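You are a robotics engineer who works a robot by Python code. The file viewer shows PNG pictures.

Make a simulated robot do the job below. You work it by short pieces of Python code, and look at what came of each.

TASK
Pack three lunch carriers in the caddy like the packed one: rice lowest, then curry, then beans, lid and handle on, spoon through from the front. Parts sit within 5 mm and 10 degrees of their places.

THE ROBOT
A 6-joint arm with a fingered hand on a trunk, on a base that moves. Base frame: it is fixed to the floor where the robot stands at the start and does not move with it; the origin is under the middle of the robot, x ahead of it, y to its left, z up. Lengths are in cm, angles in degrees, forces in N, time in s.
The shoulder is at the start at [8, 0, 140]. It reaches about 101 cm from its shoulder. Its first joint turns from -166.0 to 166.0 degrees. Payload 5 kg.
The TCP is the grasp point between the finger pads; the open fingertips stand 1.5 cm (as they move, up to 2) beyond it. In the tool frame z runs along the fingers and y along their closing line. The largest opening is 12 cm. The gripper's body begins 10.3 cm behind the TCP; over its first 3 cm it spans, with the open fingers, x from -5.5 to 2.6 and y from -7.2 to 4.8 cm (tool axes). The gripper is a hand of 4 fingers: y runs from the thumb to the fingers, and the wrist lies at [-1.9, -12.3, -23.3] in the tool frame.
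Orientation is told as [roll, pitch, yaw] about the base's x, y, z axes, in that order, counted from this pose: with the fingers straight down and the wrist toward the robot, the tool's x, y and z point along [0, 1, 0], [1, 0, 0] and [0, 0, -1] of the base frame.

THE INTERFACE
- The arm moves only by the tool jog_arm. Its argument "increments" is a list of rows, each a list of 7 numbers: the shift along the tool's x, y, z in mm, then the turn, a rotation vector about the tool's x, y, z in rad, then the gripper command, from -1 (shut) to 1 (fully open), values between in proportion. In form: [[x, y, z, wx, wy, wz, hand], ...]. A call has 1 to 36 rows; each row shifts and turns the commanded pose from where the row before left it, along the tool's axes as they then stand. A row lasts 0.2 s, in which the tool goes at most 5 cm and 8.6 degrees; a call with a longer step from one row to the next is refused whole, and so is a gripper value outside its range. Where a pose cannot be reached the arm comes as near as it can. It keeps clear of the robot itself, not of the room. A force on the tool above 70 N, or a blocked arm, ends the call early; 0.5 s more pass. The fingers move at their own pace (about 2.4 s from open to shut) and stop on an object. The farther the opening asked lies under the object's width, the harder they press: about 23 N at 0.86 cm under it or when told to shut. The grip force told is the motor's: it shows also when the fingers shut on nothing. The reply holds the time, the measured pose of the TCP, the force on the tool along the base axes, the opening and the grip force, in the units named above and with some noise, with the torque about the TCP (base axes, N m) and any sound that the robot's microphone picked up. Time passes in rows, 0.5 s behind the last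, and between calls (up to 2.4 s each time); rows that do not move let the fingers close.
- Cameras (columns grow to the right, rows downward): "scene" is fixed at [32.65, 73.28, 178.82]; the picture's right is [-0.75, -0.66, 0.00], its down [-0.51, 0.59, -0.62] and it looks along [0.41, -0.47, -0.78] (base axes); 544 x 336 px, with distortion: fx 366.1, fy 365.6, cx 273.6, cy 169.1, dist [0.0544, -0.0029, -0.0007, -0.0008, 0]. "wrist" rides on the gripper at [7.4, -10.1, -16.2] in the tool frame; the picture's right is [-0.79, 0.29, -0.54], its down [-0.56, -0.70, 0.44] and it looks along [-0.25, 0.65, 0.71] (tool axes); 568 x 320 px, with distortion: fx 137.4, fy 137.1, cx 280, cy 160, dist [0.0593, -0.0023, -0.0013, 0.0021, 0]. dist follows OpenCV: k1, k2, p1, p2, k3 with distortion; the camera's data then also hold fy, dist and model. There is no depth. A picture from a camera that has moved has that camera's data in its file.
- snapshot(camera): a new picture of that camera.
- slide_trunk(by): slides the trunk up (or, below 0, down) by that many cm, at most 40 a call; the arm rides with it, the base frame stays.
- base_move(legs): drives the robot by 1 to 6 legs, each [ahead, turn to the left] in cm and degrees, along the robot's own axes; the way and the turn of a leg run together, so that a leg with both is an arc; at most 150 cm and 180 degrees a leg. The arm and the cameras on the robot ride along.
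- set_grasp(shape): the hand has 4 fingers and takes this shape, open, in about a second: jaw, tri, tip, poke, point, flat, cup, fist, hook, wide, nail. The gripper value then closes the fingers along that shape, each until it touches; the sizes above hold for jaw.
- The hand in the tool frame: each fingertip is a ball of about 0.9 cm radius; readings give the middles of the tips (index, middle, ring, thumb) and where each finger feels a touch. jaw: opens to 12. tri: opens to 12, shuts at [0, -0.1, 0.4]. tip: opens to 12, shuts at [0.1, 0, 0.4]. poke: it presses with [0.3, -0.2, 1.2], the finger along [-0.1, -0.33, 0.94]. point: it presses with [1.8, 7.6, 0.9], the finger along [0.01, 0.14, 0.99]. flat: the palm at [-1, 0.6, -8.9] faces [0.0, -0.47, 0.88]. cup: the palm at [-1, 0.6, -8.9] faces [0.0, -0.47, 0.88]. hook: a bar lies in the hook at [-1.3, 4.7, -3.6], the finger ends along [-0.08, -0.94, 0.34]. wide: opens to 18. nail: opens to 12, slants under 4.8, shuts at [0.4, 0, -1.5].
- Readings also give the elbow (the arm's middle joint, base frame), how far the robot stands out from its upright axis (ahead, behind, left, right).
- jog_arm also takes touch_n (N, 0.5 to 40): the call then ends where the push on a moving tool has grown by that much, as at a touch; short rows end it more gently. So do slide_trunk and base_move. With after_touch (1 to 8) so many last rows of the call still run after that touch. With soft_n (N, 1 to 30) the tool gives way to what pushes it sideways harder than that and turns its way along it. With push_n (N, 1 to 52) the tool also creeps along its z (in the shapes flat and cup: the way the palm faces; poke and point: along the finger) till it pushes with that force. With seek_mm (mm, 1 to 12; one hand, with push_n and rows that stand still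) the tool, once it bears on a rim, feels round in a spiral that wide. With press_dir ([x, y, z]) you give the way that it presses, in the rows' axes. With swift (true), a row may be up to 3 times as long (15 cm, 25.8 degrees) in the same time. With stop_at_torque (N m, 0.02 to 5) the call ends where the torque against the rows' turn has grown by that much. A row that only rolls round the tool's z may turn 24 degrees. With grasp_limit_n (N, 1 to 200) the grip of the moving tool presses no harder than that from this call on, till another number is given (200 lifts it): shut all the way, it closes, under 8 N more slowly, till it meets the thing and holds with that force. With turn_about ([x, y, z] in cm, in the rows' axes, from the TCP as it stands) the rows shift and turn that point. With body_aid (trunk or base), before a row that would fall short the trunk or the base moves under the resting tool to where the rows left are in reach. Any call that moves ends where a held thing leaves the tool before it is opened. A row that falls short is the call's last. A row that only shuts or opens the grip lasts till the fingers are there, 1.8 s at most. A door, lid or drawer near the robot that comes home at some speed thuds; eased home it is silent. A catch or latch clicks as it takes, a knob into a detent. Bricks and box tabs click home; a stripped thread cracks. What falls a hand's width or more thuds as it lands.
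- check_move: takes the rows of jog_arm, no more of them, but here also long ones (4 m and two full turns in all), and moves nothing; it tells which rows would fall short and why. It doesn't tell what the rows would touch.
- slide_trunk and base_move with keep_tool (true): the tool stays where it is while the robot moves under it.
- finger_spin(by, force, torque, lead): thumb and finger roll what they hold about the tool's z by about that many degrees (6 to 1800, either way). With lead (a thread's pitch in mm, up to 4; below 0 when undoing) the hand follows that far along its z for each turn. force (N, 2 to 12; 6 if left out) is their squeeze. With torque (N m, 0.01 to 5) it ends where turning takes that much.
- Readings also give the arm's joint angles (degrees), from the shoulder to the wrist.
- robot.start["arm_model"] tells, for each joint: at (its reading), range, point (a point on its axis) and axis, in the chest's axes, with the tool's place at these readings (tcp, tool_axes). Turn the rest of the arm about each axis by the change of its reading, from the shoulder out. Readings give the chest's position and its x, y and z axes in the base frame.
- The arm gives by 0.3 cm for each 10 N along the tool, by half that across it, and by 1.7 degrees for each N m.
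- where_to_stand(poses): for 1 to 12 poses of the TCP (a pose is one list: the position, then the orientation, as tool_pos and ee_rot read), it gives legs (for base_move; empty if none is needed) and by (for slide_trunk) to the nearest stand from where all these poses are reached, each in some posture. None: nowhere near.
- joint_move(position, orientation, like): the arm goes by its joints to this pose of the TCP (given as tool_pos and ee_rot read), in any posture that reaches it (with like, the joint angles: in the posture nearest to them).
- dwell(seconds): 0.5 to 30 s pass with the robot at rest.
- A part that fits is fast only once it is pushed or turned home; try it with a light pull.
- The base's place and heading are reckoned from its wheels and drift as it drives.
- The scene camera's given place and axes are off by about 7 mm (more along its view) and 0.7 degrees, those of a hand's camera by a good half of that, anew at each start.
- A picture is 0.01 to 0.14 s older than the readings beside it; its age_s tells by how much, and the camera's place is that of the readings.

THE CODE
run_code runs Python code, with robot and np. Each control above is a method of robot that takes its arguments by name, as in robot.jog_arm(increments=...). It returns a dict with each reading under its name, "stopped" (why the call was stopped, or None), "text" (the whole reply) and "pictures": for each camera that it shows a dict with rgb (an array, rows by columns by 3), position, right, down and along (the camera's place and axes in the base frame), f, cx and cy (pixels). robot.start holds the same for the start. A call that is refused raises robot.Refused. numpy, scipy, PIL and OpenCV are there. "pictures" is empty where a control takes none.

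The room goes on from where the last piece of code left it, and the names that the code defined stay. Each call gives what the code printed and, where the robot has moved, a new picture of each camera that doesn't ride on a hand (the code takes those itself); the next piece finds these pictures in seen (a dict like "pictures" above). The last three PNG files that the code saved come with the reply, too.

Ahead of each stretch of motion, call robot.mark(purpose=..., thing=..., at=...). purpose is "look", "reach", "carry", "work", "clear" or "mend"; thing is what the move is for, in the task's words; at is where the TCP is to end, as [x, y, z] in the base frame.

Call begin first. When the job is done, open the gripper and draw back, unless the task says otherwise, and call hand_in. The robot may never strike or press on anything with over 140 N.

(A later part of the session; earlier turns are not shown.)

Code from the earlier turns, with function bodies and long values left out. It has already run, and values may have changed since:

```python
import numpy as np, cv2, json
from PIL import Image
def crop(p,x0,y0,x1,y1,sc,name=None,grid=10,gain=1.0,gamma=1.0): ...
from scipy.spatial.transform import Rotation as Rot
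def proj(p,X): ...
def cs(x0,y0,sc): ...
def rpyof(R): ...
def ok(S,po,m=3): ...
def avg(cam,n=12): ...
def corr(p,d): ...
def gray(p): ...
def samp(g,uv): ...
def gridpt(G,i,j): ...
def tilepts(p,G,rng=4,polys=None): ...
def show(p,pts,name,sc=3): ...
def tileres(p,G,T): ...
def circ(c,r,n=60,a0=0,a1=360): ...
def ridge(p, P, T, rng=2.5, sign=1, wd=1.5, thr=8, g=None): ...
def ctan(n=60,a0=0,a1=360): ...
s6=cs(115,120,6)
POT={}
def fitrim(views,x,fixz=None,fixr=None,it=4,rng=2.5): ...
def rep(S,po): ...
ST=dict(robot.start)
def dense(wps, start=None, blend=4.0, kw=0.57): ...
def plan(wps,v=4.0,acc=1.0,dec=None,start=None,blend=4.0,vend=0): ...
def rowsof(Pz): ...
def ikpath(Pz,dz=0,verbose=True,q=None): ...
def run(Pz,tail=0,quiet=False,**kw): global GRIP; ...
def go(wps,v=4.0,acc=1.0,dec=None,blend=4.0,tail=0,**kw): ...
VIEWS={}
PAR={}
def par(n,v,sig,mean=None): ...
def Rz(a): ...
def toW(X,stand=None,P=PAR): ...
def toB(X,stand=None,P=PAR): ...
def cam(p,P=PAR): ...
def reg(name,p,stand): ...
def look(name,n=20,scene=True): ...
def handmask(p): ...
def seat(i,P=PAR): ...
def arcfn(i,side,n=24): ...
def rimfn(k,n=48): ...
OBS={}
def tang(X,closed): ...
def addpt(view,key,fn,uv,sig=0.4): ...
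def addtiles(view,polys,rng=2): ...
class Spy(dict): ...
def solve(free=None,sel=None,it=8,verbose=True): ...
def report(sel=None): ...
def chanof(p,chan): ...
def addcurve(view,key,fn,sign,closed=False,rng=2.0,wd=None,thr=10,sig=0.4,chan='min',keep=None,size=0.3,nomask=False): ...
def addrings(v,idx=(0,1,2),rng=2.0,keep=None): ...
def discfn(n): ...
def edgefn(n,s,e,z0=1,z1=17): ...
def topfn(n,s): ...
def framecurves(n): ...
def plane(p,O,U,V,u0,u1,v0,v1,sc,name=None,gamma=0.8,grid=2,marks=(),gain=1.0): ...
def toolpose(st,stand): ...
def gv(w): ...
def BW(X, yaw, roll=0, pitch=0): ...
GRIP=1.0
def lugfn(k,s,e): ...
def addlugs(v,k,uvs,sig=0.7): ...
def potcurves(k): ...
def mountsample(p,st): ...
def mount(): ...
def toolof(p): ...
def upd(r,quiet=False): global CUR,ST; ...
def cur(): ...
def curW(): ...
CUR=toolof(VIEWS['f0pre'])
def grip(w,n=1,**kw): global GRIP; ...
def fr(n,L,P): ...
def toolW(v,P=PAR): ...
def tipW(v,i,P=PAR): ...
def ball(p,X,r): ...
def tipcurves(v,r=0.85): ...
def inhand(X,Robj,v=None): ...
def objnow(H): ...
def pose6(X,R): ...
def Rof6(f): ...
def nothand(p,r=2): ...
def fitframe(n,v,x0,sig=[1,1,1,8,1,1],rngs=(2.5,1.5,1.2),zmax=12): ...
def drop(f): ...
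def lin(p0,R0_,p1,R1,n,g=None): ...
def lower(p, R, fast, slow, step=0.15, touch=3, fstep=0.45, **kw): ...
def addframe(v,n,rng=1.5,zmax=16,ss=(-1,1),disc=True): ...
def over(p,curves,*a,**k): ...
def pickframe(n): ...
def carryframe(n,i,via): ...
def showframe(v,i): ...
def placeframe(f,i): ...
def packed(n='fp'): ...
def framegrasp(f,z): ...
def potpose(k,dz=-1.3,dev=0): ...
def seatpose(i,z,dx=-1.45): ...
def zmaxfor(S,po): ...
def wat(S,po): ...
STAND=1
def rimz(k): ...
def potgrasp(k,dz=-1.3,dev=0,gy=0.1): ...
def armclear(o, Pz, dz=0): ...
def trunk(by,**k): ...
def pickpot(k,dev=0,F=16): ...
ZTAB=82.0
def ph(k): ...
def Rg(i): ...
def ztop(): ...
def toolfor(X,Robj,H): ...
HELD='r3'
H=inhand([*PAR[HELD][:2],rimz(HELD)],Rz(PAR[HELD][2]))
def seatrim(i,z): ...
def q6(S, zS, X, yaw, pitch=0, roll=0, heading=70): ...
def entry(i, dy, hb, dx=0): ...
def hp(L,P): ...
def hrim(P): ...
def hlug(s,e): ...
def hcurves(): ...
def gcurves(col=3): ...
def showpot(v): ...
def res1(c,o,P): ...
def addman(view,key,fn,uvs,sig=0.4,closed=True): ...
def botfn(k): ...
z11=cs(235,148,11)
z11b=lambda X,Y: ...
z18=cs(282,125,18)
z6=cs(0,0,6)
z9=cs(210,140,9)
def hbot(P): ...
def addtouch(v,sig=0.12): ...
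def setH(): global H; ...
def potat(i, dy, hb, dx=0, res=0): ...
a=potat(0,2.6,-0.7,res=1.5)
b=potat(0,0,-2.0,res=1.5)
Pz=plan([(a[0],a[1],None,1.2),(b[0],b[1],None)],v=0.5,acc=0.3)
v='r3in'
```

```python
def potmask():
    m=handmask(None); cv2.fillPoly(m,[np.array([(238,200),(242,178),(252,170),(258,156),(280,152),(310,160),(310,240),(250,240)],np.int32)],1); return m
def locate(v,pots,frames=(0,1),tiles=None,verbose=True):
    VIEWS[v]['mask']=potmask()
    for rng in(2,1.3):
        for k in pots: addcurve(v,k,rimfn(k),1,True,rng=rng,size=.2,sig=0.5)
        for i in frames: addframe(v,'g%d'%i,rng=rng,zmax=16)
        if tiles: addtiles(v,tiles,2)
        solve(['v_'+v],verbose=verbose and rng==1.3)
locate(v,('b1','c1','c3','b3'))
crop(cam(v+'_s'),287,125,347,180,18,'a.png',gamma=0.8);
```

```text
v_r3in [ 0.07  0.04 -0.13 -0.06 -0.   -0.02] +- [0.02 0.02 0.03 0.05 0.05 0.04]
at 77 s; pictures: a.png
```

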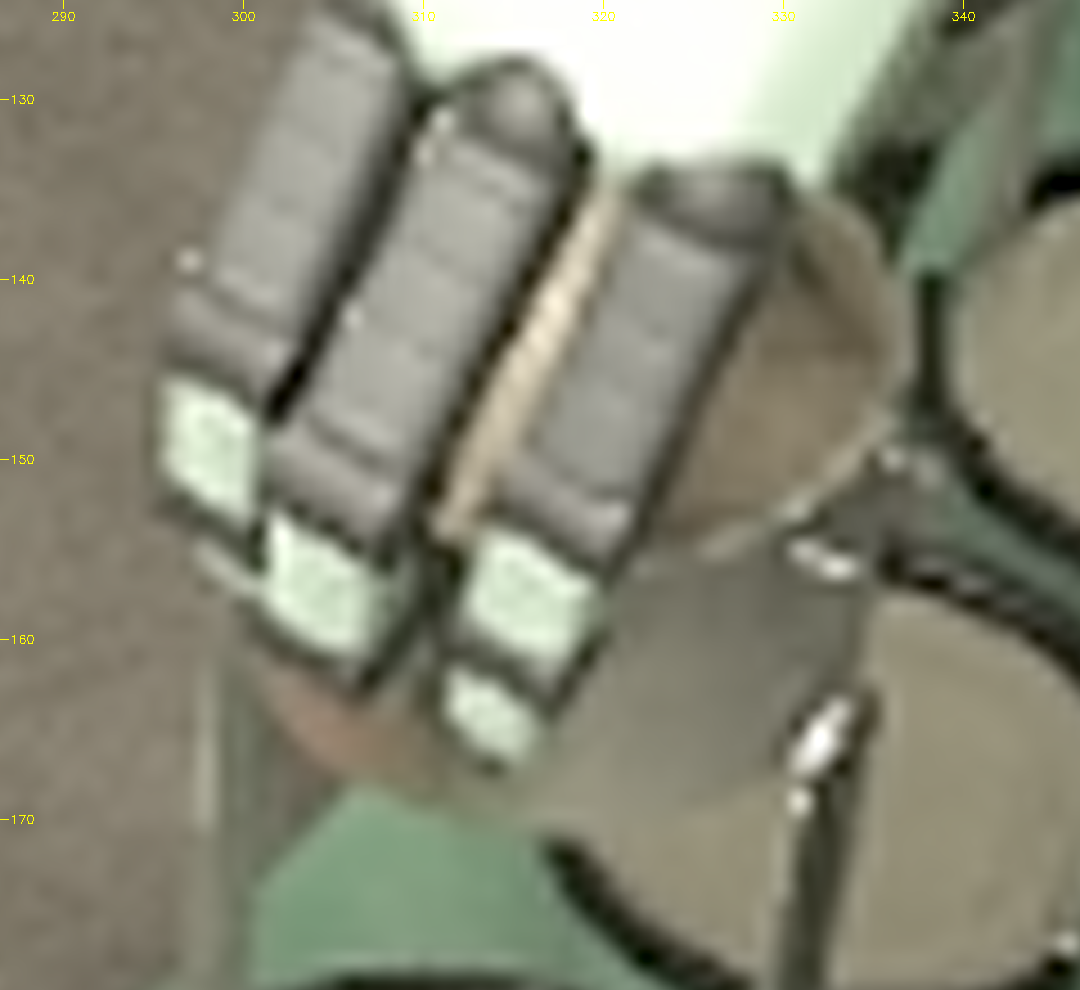

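```python
def poly(poses,steps):
    Pz=[(*cur(),GRIP)]
    for (p,R),st in zip(poses,steps):
        a,Ra,_=Pz[-1]; n=max(1,int(np.ceil(np.linalg.norm(p-a)/st-1e-6))); Pz+=lin(a,Ra,p,R,n)[1:]
    return Pz
HB=-PAR['fdim'][3]
Pz=poly([potat(0,0,-5.4,res=1.7),potat(0,0,HB+0.8,res=2.4),potat(0,0,HB-0.6,res=2.4)],[0.4,1.0,0.15]); ikpath(Pz)
r=run(Pz,touch_n=3); print(objnow(H)[0], PAR['zs'][0]+ph(HELD))
v='r3dn'; look(v); par('hp',pose6(*objnow(H)),[.3,.3,.3,2,1.5,3]); showpot(v)
crop(cam(v),0,0,568,320,3,'a.png',gamma=0.8);
```

```text
rows 32 ikerr 0.00 qmin [  66.  -19.    0.  107.   36. -110.  -89.] qmax [ 67. -15.   0. 136.  39. -85. -70.] dq 2.0 elbow zmin [ 39.  -4. 115.]
t 85.5 pos [67.95 13.06 88.68] rot [-2.91  0.43 96.53] F [0.2, -0.4, -1.7] M [0.01, -0.04, -0.01] w 9.56 15.9 q [66.7, -18.3, 0.0, 108.8, 36.4, -86.2, -88.8] chest [43.6, -10.94, 155.56] STOP stopped in row 29: the force on the tool changed by as much as was asked; the commanded pose now lies on the row's line, as far along as the tool got
    {'touch': [[0.77, 4.61, -1.39], [-1.58, 5.16, 0.43], [-3.39, 4.9, 0.19], [-0.13, -4.52, 0.34]], 'stopped in row 29': "the force on the tool changed by as much as was asked; the commanded pose now lies on the row's line, as far along as the tool got"}
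[69.27 13.95 90.13] 90.00432075288906
at 85 s; pictures: scene, b.png, c.png, a.png
```

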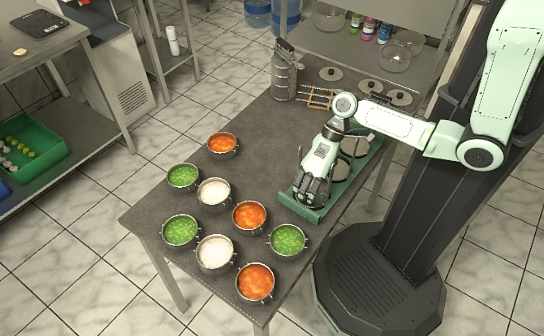

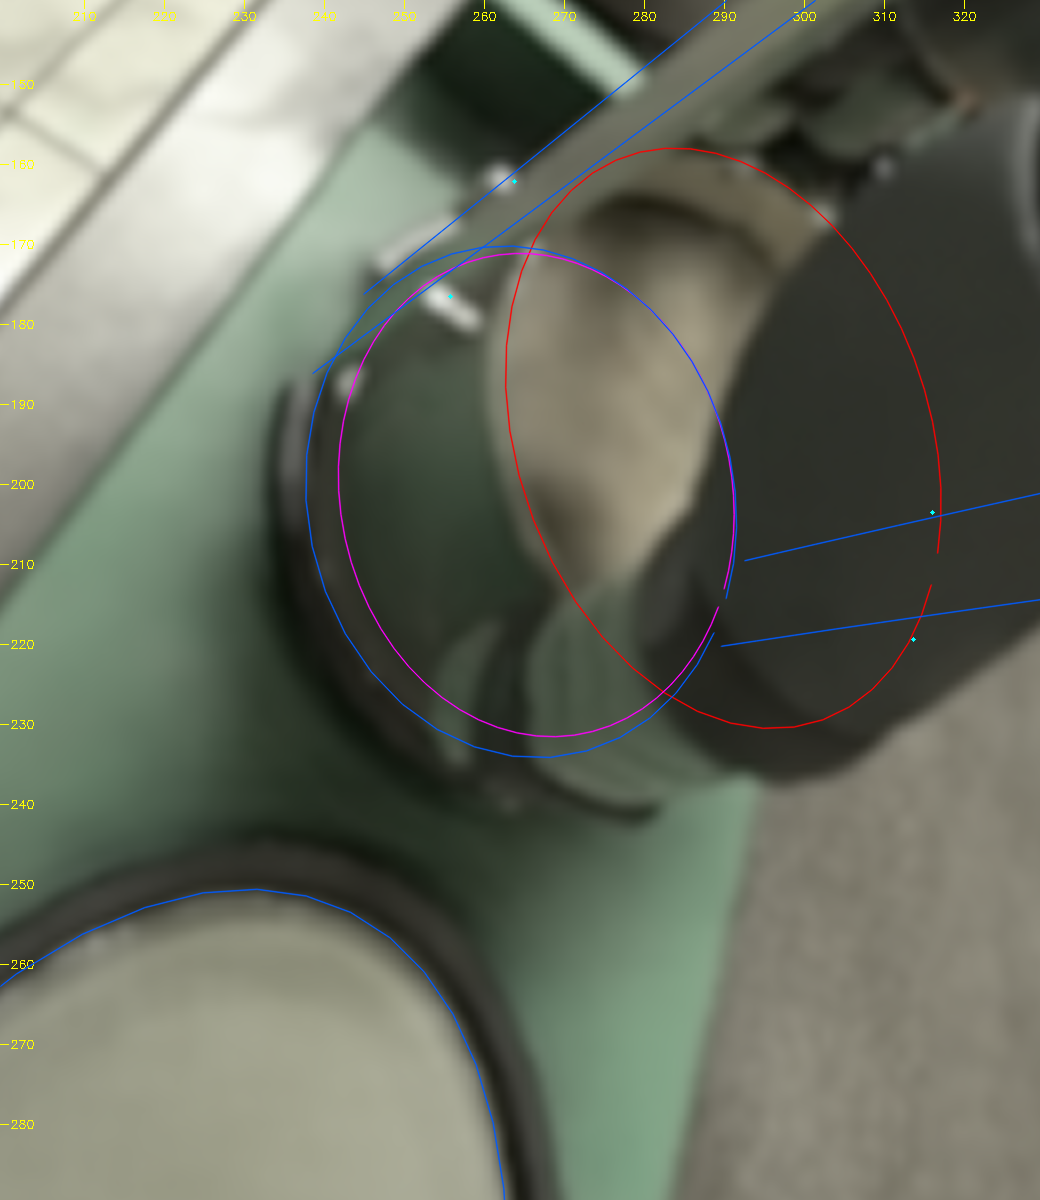

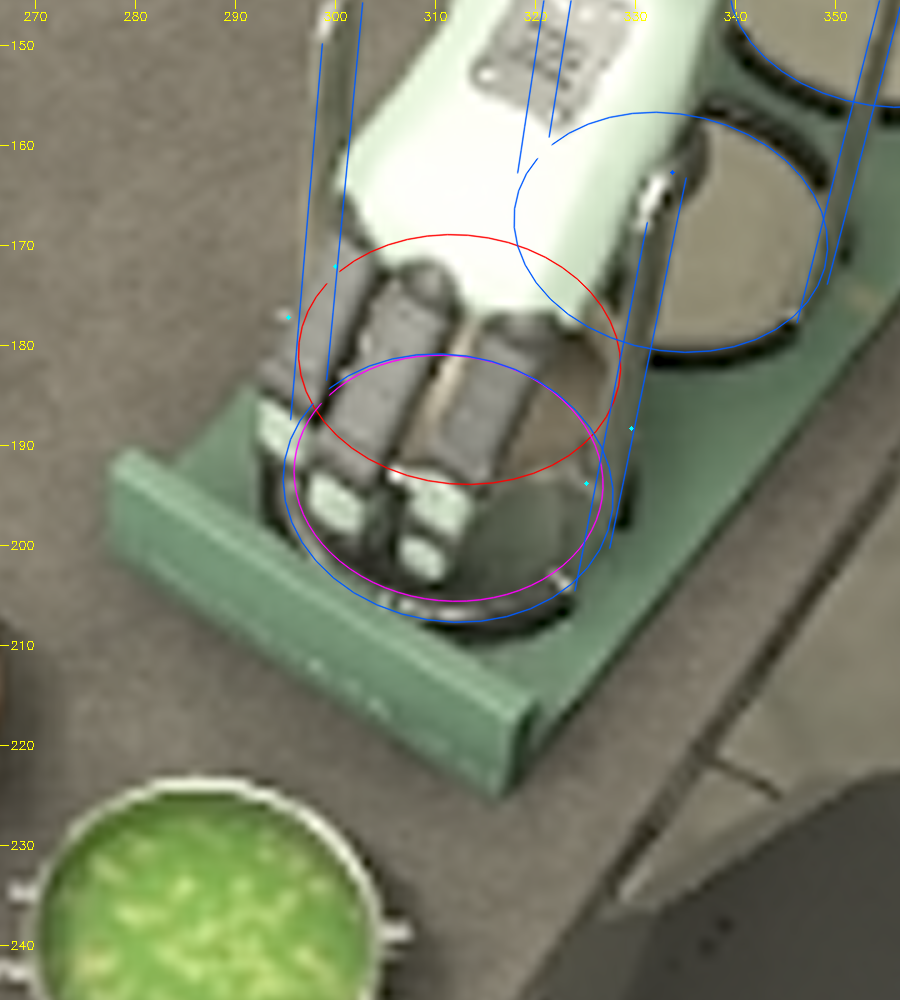

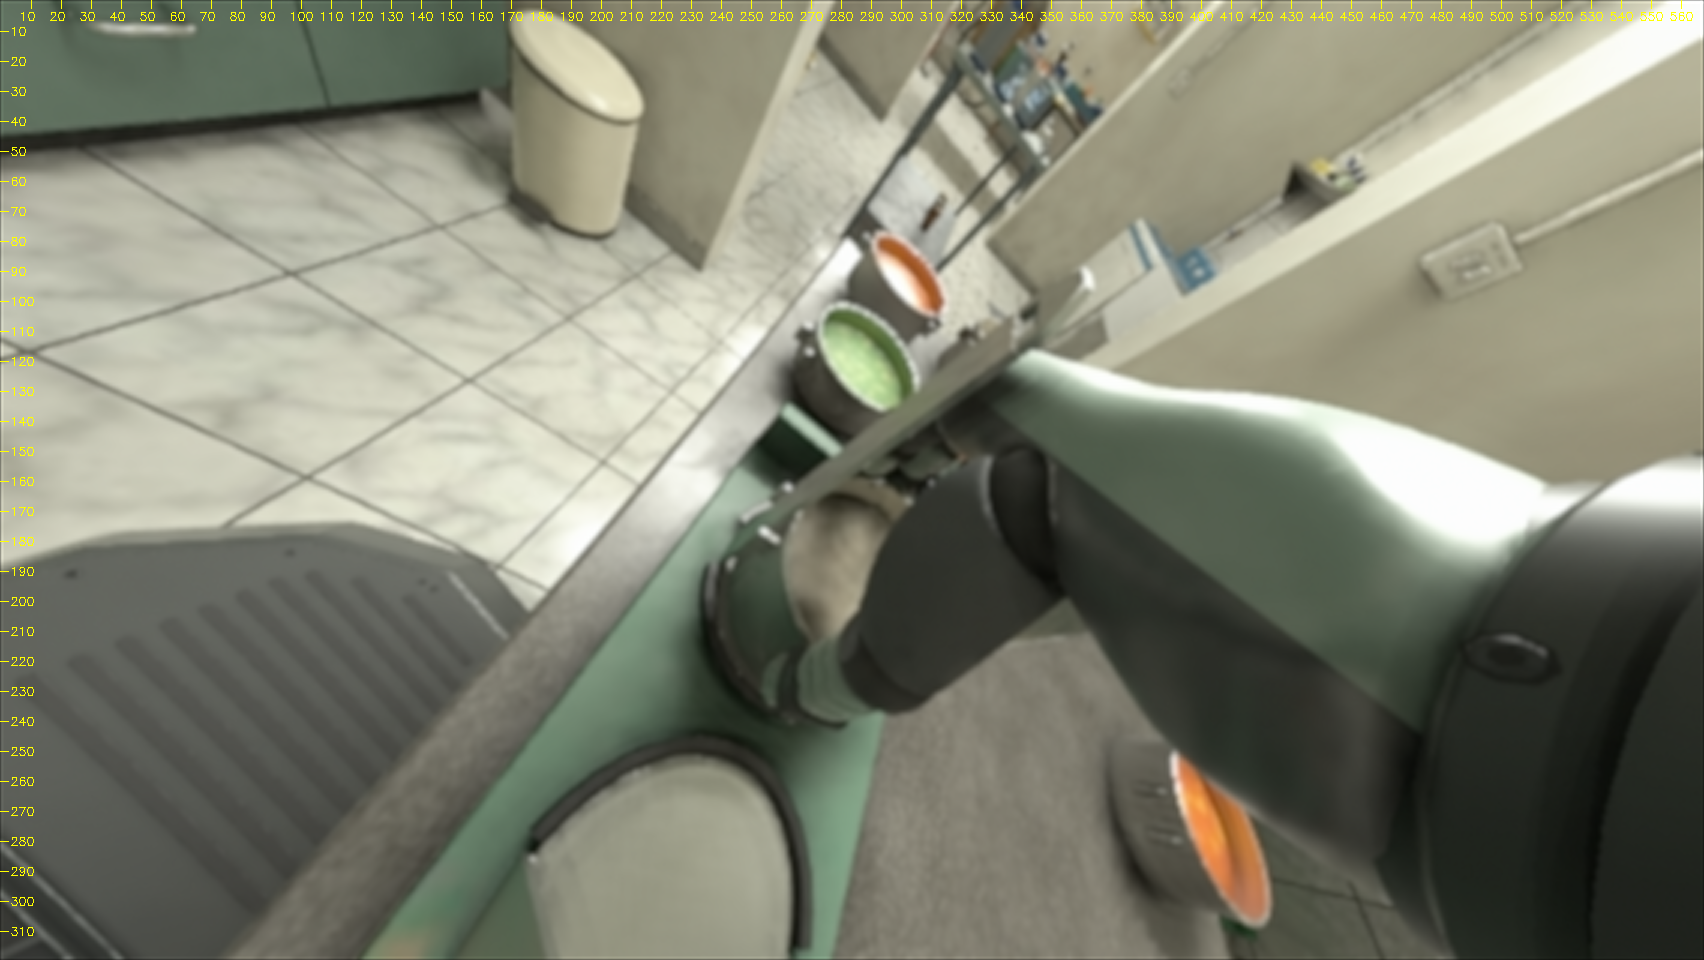

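```python
GX=-0.75
def potgrasp(k,dz=-0.95,dev=0,gy=0.2,roll=-2.0):
    yaw=90+PAR[k][2]+dev
    p,R=BW([0,0,0],yaw,roll=roll); Rw=Rz(PAR['T%d'%STAND][2])@R
    return toB(np.r_[PAR[k][:2],rimz(k)+dz]-Rw@[GX,gy,0]),R
LEFT=[k for k in POT if k!='r3']
def approach(k,zS,dev=0,ztr=107.0,first=(),pre=4.2,do=True):
    # up out of the frame, over the next pot, then the trunk down to the shoulder height zS
    p,R=potgrasp(k,dev=dev); p0,Rc=cur(); dz=zS-ST['chest position'][2]; zt=p[2]+pre-dz
    Pz=plan(list(first)+[(np.r_[p0[:2],max(ztr,p0[2])],Rc,None,2.0),(np.r_[p[:2],zt],R,gv(12.2))],v=4.5,acc=1.0); o=ikpath(Pz); print(armclear(o,Pz),'zt',zt)
    P2=[(p+[0,0,pre],R,0),(p,R,0)]; o2=ikpath(P2,dz=dz,q=o[-1,:7]); print(armclear(o2,P2,dz))
    assert o[:,7].max()<0.3 and o2[:,7].max()<0.1
    if not do: return
    robot.mark(purpose='reach',thing={'r':'rice','c':'curry','b':'beans'}[k[0]]+' pot',at=p.round(1).tolist())
    run(Pz)
    if abs(dz)>0.5: trunk(dz)
    v=k+'pre'; look(v); VIEWS[v]['mask']=handmask(None)
    for rng in(2,1.3):
        for kk in LEFT: addcurve(v,kk,rimfn(kk),1,True,rng=rng,size=.2,sig=0.5)
        solve(['v_'+v],verbose=rng==1.3)
    over(cam(v),sum([potcurves(kk) for kk in LEFT],[]),(190,130,350,270),7,'a.png')
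robot.mark(purpose='clear',thing='rice pot',at=[68,13,107])
grip(11.2,1)
approach('c3',138.5,ztr=107.5)
v='c3pre'; over(cam(v+'_s'),gcurves()+[(fr('g0',circ([0,0,6.3],4.9),PAR),0)],(280,130,350,220),10,'b.png')
```

```text
t 87.0 pos [67.95 13.06 88.68] rot [-2.84  0.4  96.54] F [0.2, 0.1, -0.6] M [0.04, -0.02, -0.02] w 11.4 0.1 q [66.7, -18.2, 0.0, 108.7, 36.5, -86.3, -88.7] chest [43.58, -10.95, 155.56]  
    {'mean force': [-0.13, 0.23, -0.78]}
rows 17 ikerr 0.20 qmin [  67.  -18.    0.   56.   36. -115.  -95.] qmax [ 67.  44.   0. 134.  41. -86. -68.] dq 11.0 elbow zmin [ 43.  -4. 115.]
(np.float64(9.8), array([ 36.,  -4., 116.])) zt 107.25829204888828
rows 1 ikerr 0.00 qmin [  67.   44.    0.   49.   37. -103.  -99.] qmax [ 67.  44.   0.  56.  38. -98. -95.] dq 7.0 elbow zmin [ 76.   2. 112.]
(np.float64(9.0), array([ 76.,   2., 112.]))
t 90.8 pos [104.    18.49 106.88] rot [ -1.48  -0.16 111.74] F [0.4, 0.6, -0.3] M [0.0, 0.02, -0.01] w 12.14 0.2 q [67.1, 43.9, 0.0, 55.0, 37.7, -103.3, -95.4] chest [43.63, -10.96, 155.56]  
t 93.3 pos [103.8   18.71  90.16] rot [ -1.62  -0.17 111.8 ] F [0.1, -0.2, -0.4] M [-0.02, 0.01, 0.0] w 12.14 0.0 q [67.0, 43.8, 0.0, 55.3, 37.7, -103.3, -95.2] chest [43.59, -10.8, 138.66]  
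v_c3pre [ 0.2   0.06 -0.05 -0.06 -0.09 -0.1 ] +- [0.03 0.03 0.03 0.06 0.05 0.04]
at 93 s; pictures: scene, a.png, b.png
```

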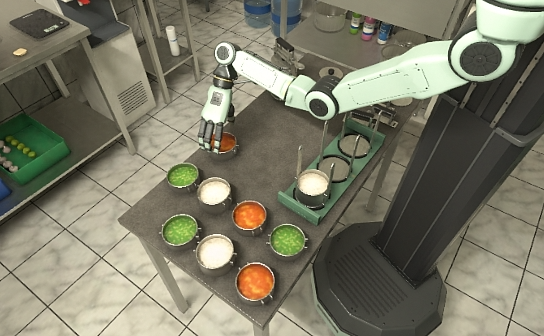

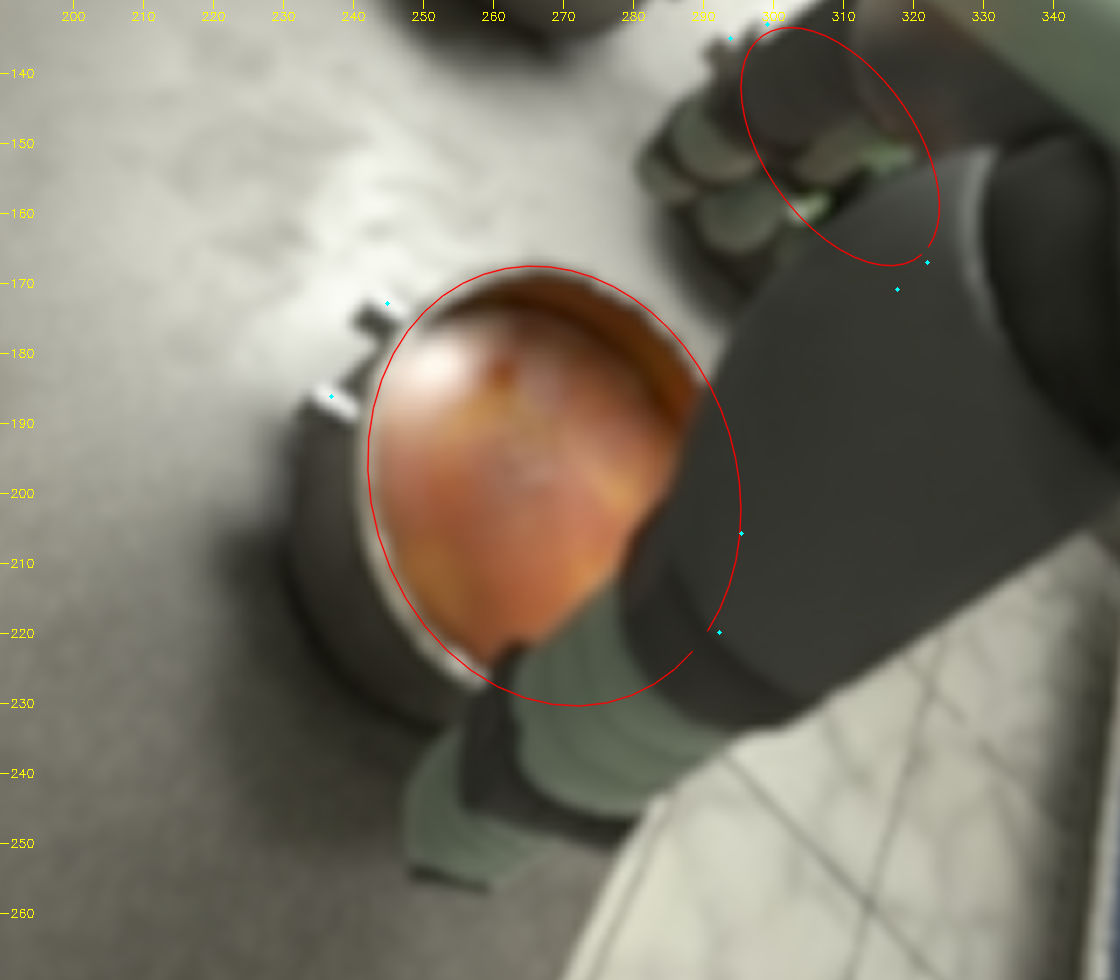

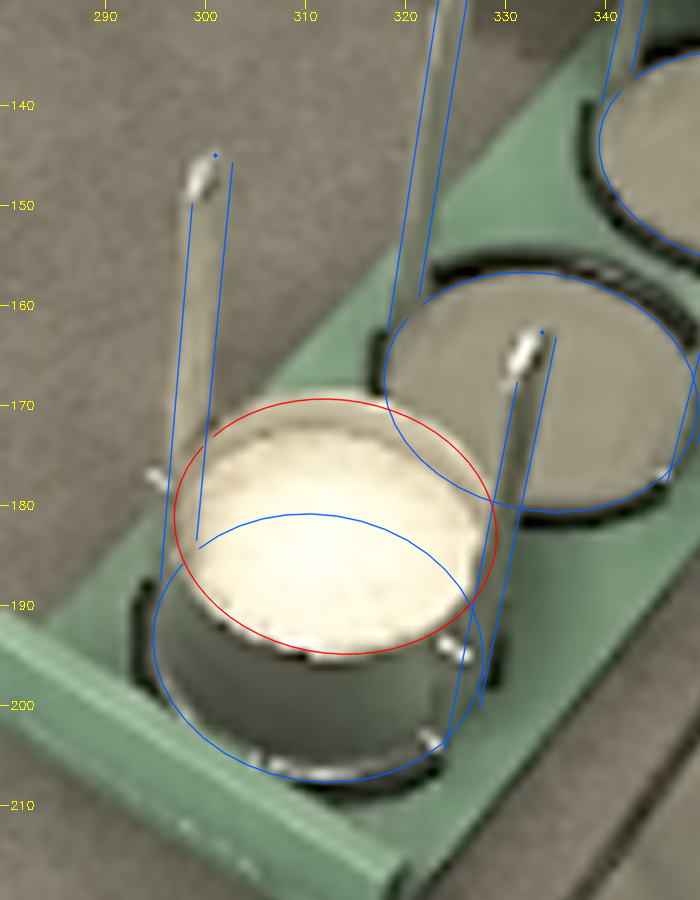

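```python
VC=np.zeros(6)
def setVC(v):
    global VC
    VC=PAR['v_'+v].copy() if isinstance(v,str) else np.array(v,float)
def Rc_(): return Rz(PAR['T%d'%STAND][2])@Rot.from_rotvec(np.radians(VC[3:])).as_matrix()
def curW(): return toW(CUR[0]+VC[:3]),Rc_()@CUR[1]
def toolfor(X,Robj,H):
    R=Robj@H[1].T; t=np.asarray(X)-R@H[0]; return toB(t)-VC[:3],Rc_().T@R
def pickpot(k,dev=0,F=16):
    global H,HELD
    setVC(k+'pre'); p,R=potgrasp(k,dev=dev); p=p-VC[:3]
    Pz=plan([(p,R,gv(12.0))],v=2,acc=0.6); ikpath(Pz); Pz+=[(p,R,gv(8.6))]*3
    r=run(Pz,grasp_limit_n=F); print(r['fingertips'])
    assert sum(t is not None for t in r['touch'])>=3 and r['touch'][3] is not None
    HELD=k; H=inhand([*PAR[k][:2],rimz(k)],Rz(PAR[k][2])); print('H',H[0]); LEFT.remove(k); look(k+'g'); return r
def carrypot(i,vc,via=(4,11,1.0),hb=0.8,dy=3.4):
    setVC(vc); p2,R2=potat(i,dy,hb)
    robot.mark(purpose='carry',thing={'r':'rice','c':'curry','b':'beans'}[HELD[0]]+' pot',at=[round(p2[0],1),round(p2[1]-dy,1),{'r':89,'c':93.5,'b':97.5}[HELD[0]]])
    up=ST['trunk travel left (down, up)'][1]-0.15
    if up>0.5: trunk(up)
    p0,Rc=cur(); wp=[(p2+via,R2,None,8),(p2,R2,None)]
    if p0[2]<p2[2]-1.5: wp=[(np.r_[p0[:2]+(p2[:2]+via[:2]-p0[:2])*0.3,p2[2]+0.5],Rot.from_rotvec(0.3*Rot.from_matrix(R2@Rc.T).as_rotvec()).as_matrix()@Rc,None,8)]+wp
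    Pz=plan(wp,v=4,acc=0.7,dec=0.5); o=ikpath(Pz); assert o[:,7].max()<0.3
    r=run(Pz,tail=1); print(r['fingertips']); hover(HELD+'h',i)
def hover(v,i):
    look(v); H0=pose6(*objnow(H))
    locate(v,[k for k in LEFT if proj(cam(v),[*PAR[k][:2],86])[0,0]<285 or proj(cam(v),[*PAR[k][:2],86])[0,1]>245],frames=[j for j in range(3) if j>=i]); setVC(v)
    par('hp',pose6(*objnow(H)),[.4,.4,.3,3,2,4]); print('hp',PAR['hp']); zoompot(v)
ZU={}
def zoompot(v,ov=True):
    cv=hcurves()+gcurves(); u=np.round(proj(cam(v+'_s'),PAR['hp'][:3])[0]).astype(int); ZU[v]=(u[0]-28,u[1]-20)
    bx=(225,148,305,232); bs=(u[0]-28,u[1]-20,u[0]+28,u[1]+36)
    Image.fromarray(np.hstack([crop(cam(v),*bx,10,gamma=.8),over(cam(v),cv,bx,10)])).save('a.png')
    Image.fromarray(np.hstack([crop(cam(v+'_s'),*bs,15,gamma=.8),over(cam(v+'_s'),cv,bs,15)])).save('b.png')
pickpot('c3')
carrypot(0,'r3h',via=(8,7,1.0))
```

```text
rows 6 ikerr 0.01 qmin [  67.   43.    0.   50.   37. -103.  -99.] qmax [ 67.  44.   0.  56.  38. -98. -95.] dq 2.0 elbow zmin [ 76.   2. 112.]
t 96.1 pos [104.08  18.54  85.84] rot [ -2.22   0.24 111.83] F [0.0, -0.6, 0.9] M [-0.05, 0.0, 0.01] w 9.41 16.3 q [67.1, 43.2, 0.0, 49.7, 36.7, -97.9, -99.5] chest [43.6, -10.8, 138.66]  
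    {'mean force': [0.39, -0.49, -0.2], 'touch': [[0.7, 4.99, 0.56], [-1.3, 5.24, 0.48], [-3.36, 4.67, 0.01], [-0.03, -4.59, 0.52]]}
[[0.8, 5.56, 0.44], [-1.45, 5.89, 0.43], [-3.62, 5.46, 0.02], [0.03, -5.26, 0.34]]
H [-0.53  0.43 -1.17]
t 98.7 pos [104.07  18.43 103.18] rot [ -2.14   0.18 111.75] F [-0.5, -0.4, -2.1] M [-0.02, 0.02, 0.01] w 9.25 16.4 q [67.1, 43.3, 0.0, 49.6, 36.7, -98.0, -99.5] chest [43.64, -10.78, 155.69]  
    {'touch': [[0.72, 5.08, 0.61], [-1.33, 5.3, 0.5], [-3.44, 4.73, -0.02], [-0.07, -4.67, 0.43]]}
rows 17 ikerr 0.01 qmin [  56.  -12.    0.   49.   36. -110. -100.] qmax [ 67.  44.   0. 136.  39. -98. -58.] dq 10.0 elbow zmin [ 45.  -3. 115.]
t 102.7 pos [ 68.04  16.4  107.55] rot [-2.15  0.4  94.76] F [0.1, -0.5, -2.6] M [0.03, 0.05, 0.01] w 9.24 16.5 q [59.7, -11.8, 0.0, 136.0, 37.6, -108.9, -61.2] chest [43.56, -10.9, 155.69]  
    {'touch': [[0.7, 5.03, 0.59], [-1.27, 5.23, 0.51], [-3.39, 4.74, -0.03], [-0.14, -4.59, 0.47]]}
[[0.8, 5.56, 0.44], [-1.53, 5.91, 0.43], [-3.62, 5.46, 0.02], [0.03, -5.26, 0.34]]
v_c3h [ 0.01  0.01 -0.03 -0.04 -0.16 -0.19] +- [0.03 0.03 0.04 0.07 0.07 0.05]
hp [ 68.48  17.41 108.7    3.9   -0.13  -0.01]
at 103 s; pictures: scene, a.png, b.png
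```

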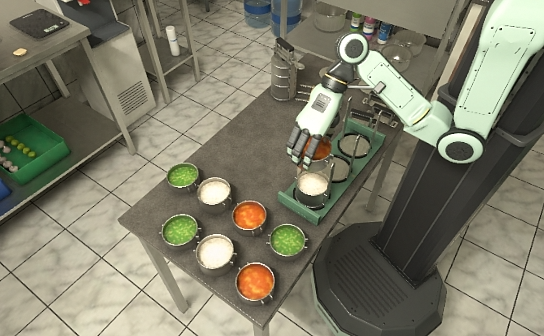

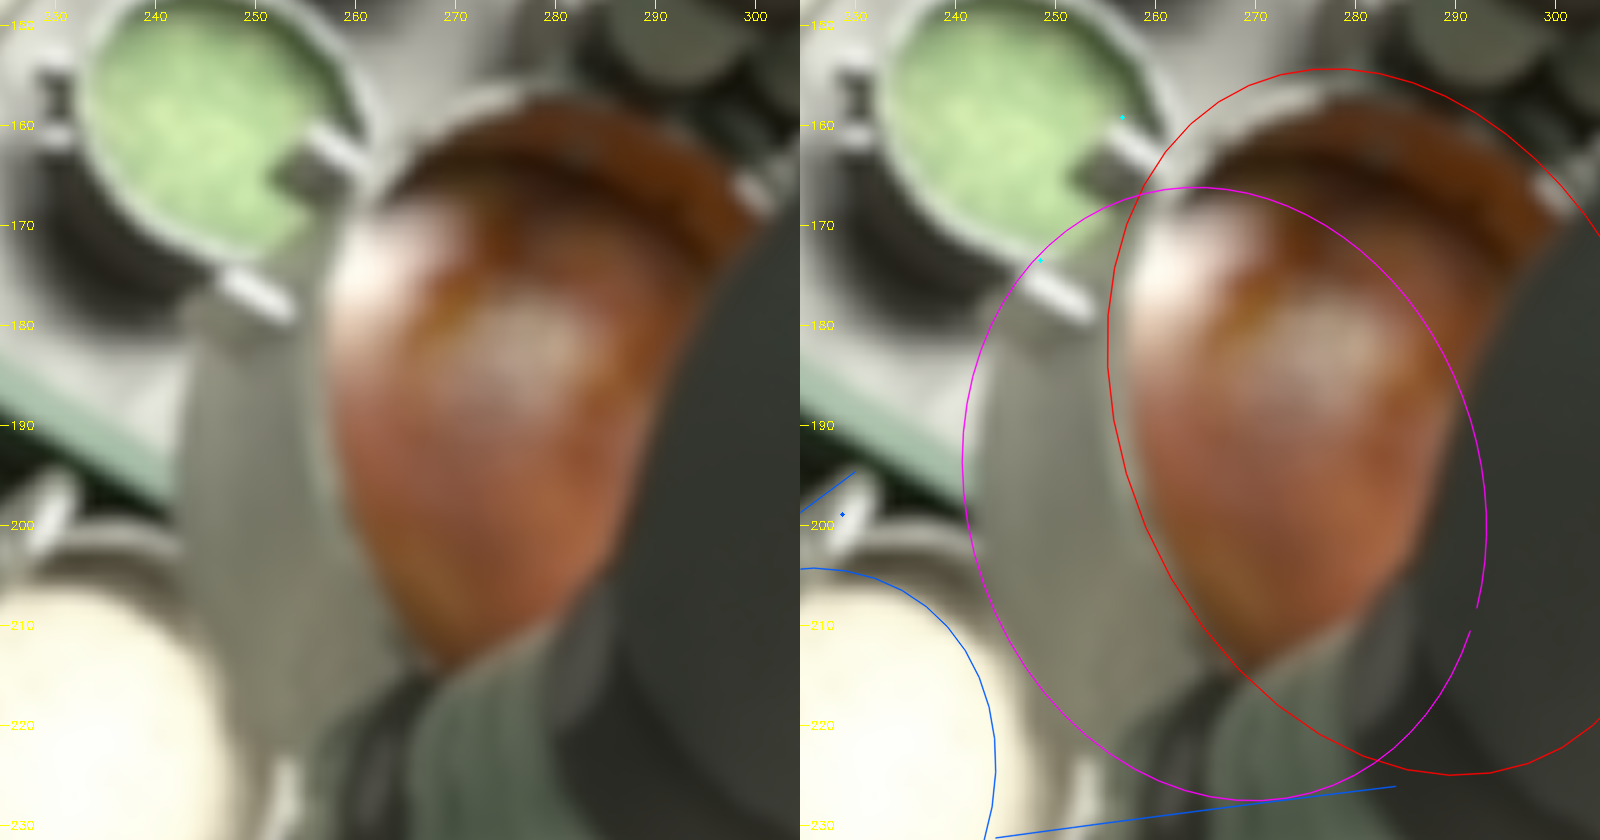

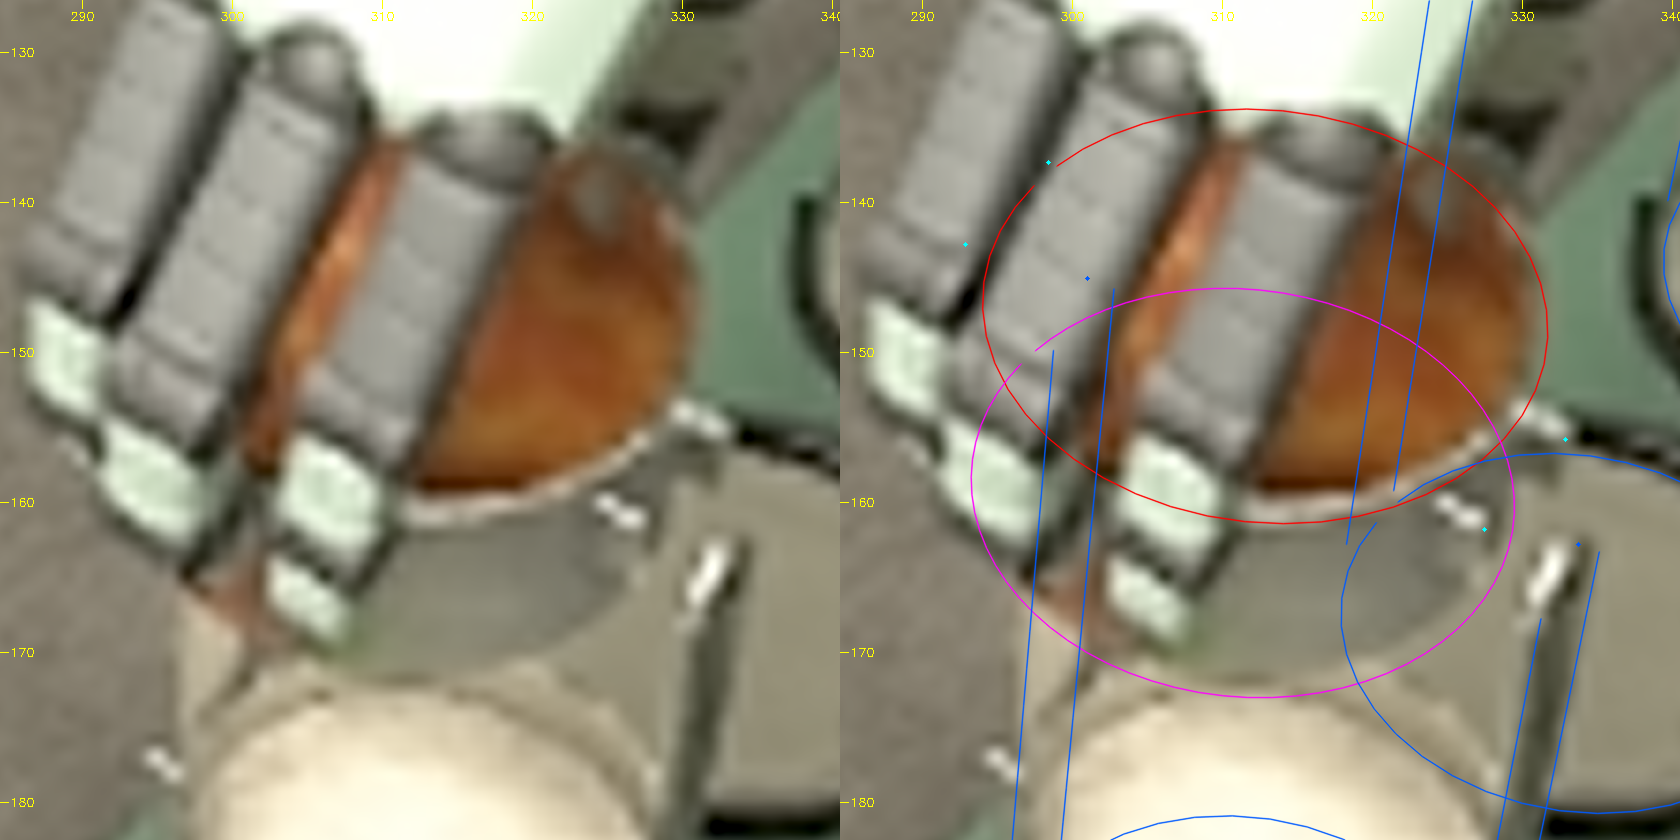

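```python
def fitpot(v,wl,wr,wb,sl,sr,sb):
    zw=cs(225,148,10); zs_=cs(*ZU[v],15); drop(lambda k:k[1].startswith('hp'))
    for e,q in zip((1,-1),wl):
        if q: addpt(v,'hpl%d'%e,hlug(-1,e),zw(*q),0.6)
    for e,q in zip((1,-1),sl):
        if q: addpt(v+'_s','hpl%d'%e,hlug(-1,e),zs_(*q),0.5)
    for vv,z,key,fn,L in((v,zw,'hprim',hrim,wr),(v,zw,'hpbot',hbot,wb),(v+'_s',zs_,'hprim',hrim,sr),(v+'_s',zs_,'hpbot',hbot,sb)):
        if L: addman(vv,key,fn,[z(*q) for q in L],0.45 if key=='hprim' else 0.7)
    addtouch(v,0.15); solve(['hp']); report(lambda k:k[1].startswith('hp')); zoompot(v)
FILL={0:['r'],1:[],2:[]}
def stackz(i): return sum(PAR['pz']['rcb'.index(c)]-ZTAB for c in FILL[i])
def toprim(i):
    h=stackz(i); return lambda P: fr('g%d'%i,circ([0,0,h],P['pz'][3],48),P)
def refitframe(i,v,z0=None):
    n='g%d'%i; drop(lambda k:k[1].startswith(n)); par(n,PAR[n].copy(),[.2,.2,1.0])
    z0=stackz(i)+1 if z0 is None else z0
    for rng in(1.5,1.0):
        for vv in(v,v+'_s'):
            for s in(-1,1):
                if vv!=v and s==1: continue
                for e in(-1,1): addcurve(vv,n+'e%d%d'%(s,e),edgefn(n,s,e,z0,17.5),0,rng=rng,thr=8,chan='r',sig=0.6,keep=nothand(VIEWS[vv]))
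        solve([n],lambda k:k[1].startswith(n),verbose=rng==1.0)
v='c3h'
refitframe(0,v)
fitpot(v,[(332,145),(250,293)],[(520,94),(440,125),(370,200),(330,290),(318,390),(335,500)],[(180,400),(174,500),(183,600)],
 [(624,512),(703,422)],[(450,513),(530,502),(610,458),(685,385),(697,300),(665,215)],[(450,680),(540,655),(610,605)])
```

```text
g0 [69.08 14.05  4.75] +- [0.03 0.08 0.8 ]
hp [ 68.85  17.22 108.58   4.04  -0.05   0.12] +- [0.03 0.04 0.08 0.71 0.92 0.85]
('c3h', 'hpl1') 2 med 0.07 rms 0.09 [0.  0.1]
('c3h', 'hpl-1') 2 med 0.13 rms 0.13 [ 0.1 -0.1]
('c3h_s', 'hpl1') 2 med 0.44 rms 0.47 [0.6 0.3]
('c3h_s', 'hpl-1') 2 med 0.49 rms 0.52 [0.7 0.3]
('c3h', 'hprim') 6 med 0.18 rms 0.24 
('c3h', 'hpbot') 3 med 0.28 rms 0.44 
('c3h_s', 'hprim') 6 med 0.28 rms 0.28 
('c3h_s', 'hpbot') 3 med 0.21 rms 0.25 
('c3h', 'hptouch') 4 med 0.08 rms 0.12
at 103 s; pictures: a.png, b.png
```

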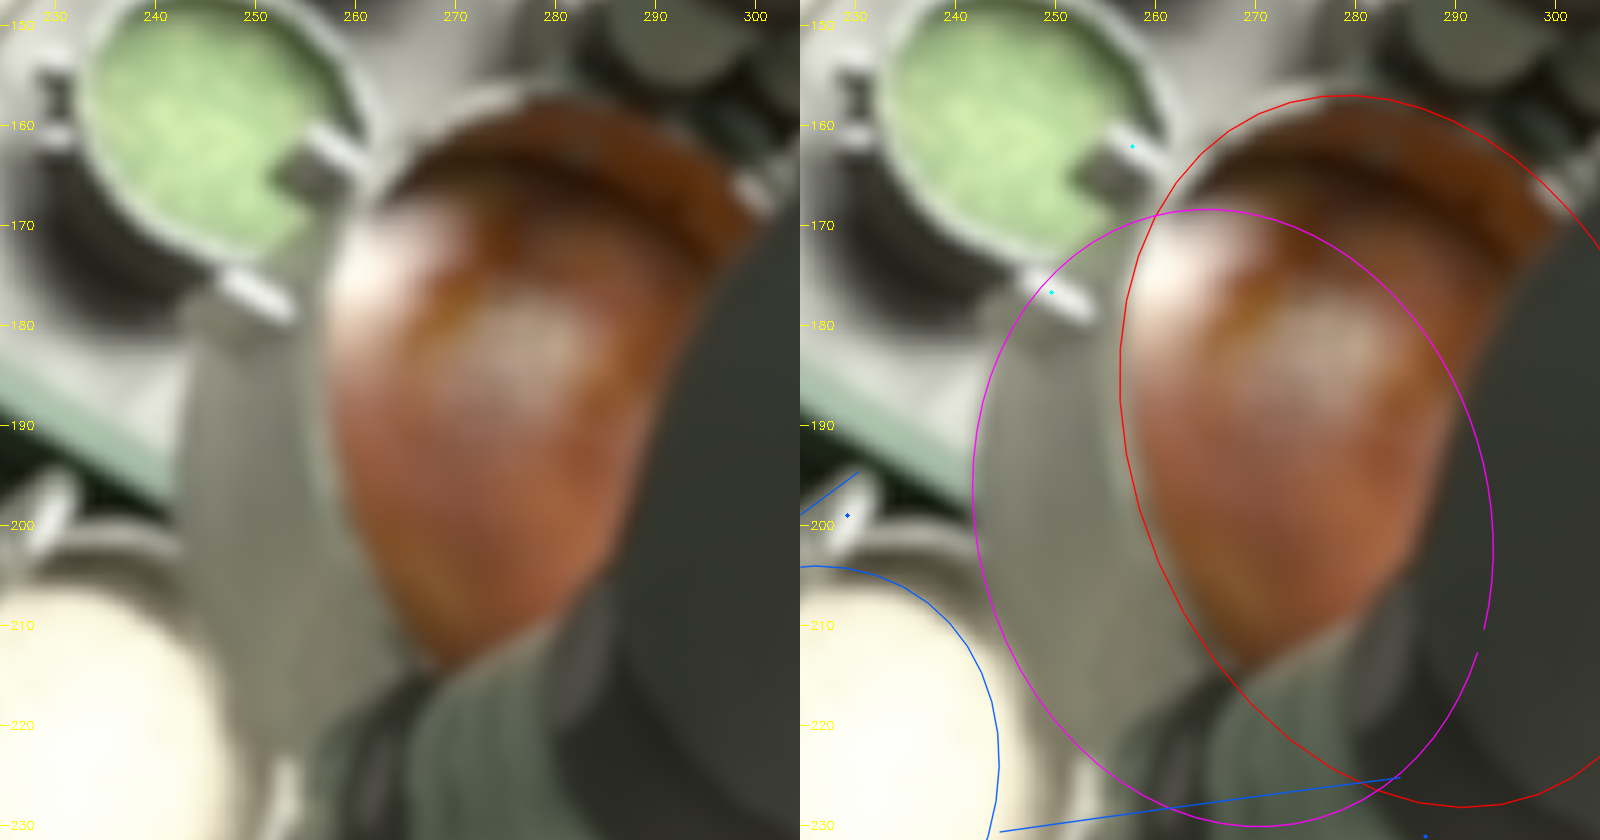

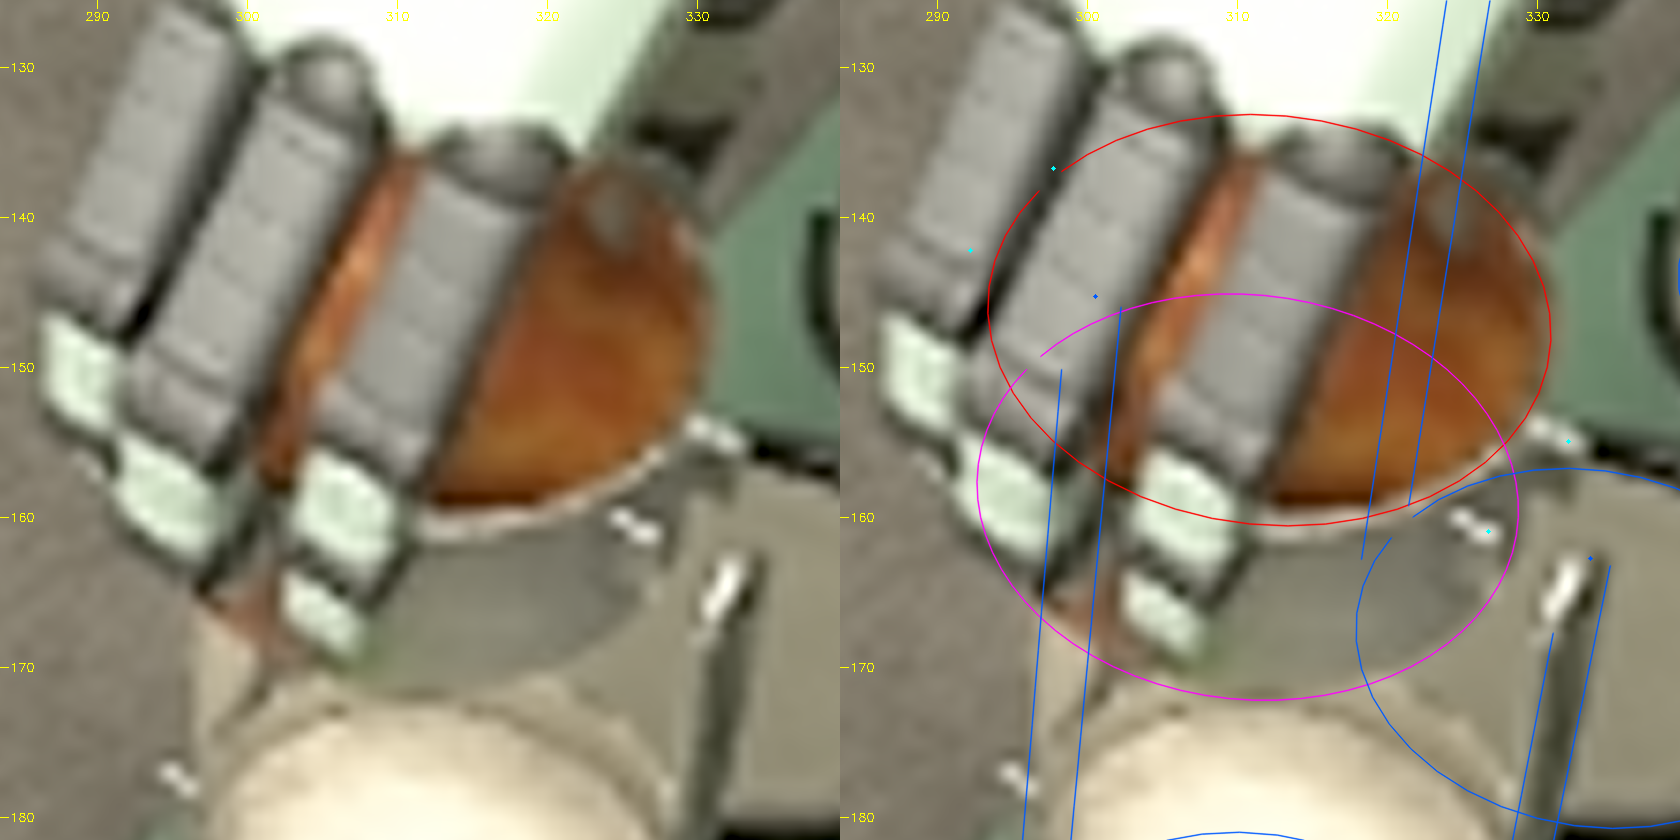

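```python
def insert(i,res=0,touch=3.0):
    h=ph(HELD); lugb=h-2.2; HB=stackz(i)-PAR['fdim'][3]; e=min(lugb-0.9,2.0)
    Pz=plan([(*potat(i,2.5,-0.55*e,res=res),None,1.2),(*potat(i,0,-e,res=res),None,0.7),(*potat(i,0,-lugb-0.9,res=res),None)],v=0.5,acc=0.3,vend=0.5)
    for (p,R),st in((potat(i,0,HB+0.6,res=res),1.5),(potat(i,0,HB-0.7,res=res),0.15)):
        a,Ra,_=Pz[-1]; Pz+=lin(a,Ra,p,R,max(1,int(np.ceil(np.linalg.norm(p-a)/st-1e-6))))[1:]
    o=ikpath(Pz); assert o[:,7].max()<0.3
    r=run(Pz,touch_n=touch); got=objnow(H)[0]; print('rim at',got,'want',seatrim(i,PAR['zs'][0]+stackz(i)+h))
    v=HELD+'dn'; look(v); par('hp',pose6(*objnow(H)),[.3,.3,.3,2,1.5,3]); zoompot(v)
PAR['g0'][2]=4.3; setH(); print(H[0]); insert(0)
```

```text
[-0.87  0.22 -1.03]
rows 28 ikerr 0.01 qmin [  60.  -18.    0.  116.   36. -109.  -83.] qmax [ 67. -12.   0. 136.  38. -92. -61.] dq 2.0 elbow zmin [ 41.  -4. 115.]
t 111.0 pos [68.38 13.09 93.68] rot [-2.21  0.35 94.69] F [0.1, 1.3, -1.0] M [0.02, 0.04, 0.02] w 9.33 15.9 q [66.9, -18.0, 0.0, 116.7, 36.4, -92.3, -82.3] chest [43.53, -10.93, 155.69] STOP stopped in row 28: the force on the tool changed by as much as was asked; the commanded pose now lies on the row's line, as far along as the tool got
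    {'touch': [[0.74, 4.98, 0.6], [-1.23, 5.21, 0.45], [-3.4, 4.76, 0.12], [-0.07, -4.65, 0.43]], 'stopped in row 28': "the force on the tool changed by as much as was asked; the commanded pose now lies on the row's line, as far along as the tool got"}
rim at [69.15 13.91 94.71] want [69.08 14.05 94.98]
at 111 s; pictures: scene, a.png, b.png
```

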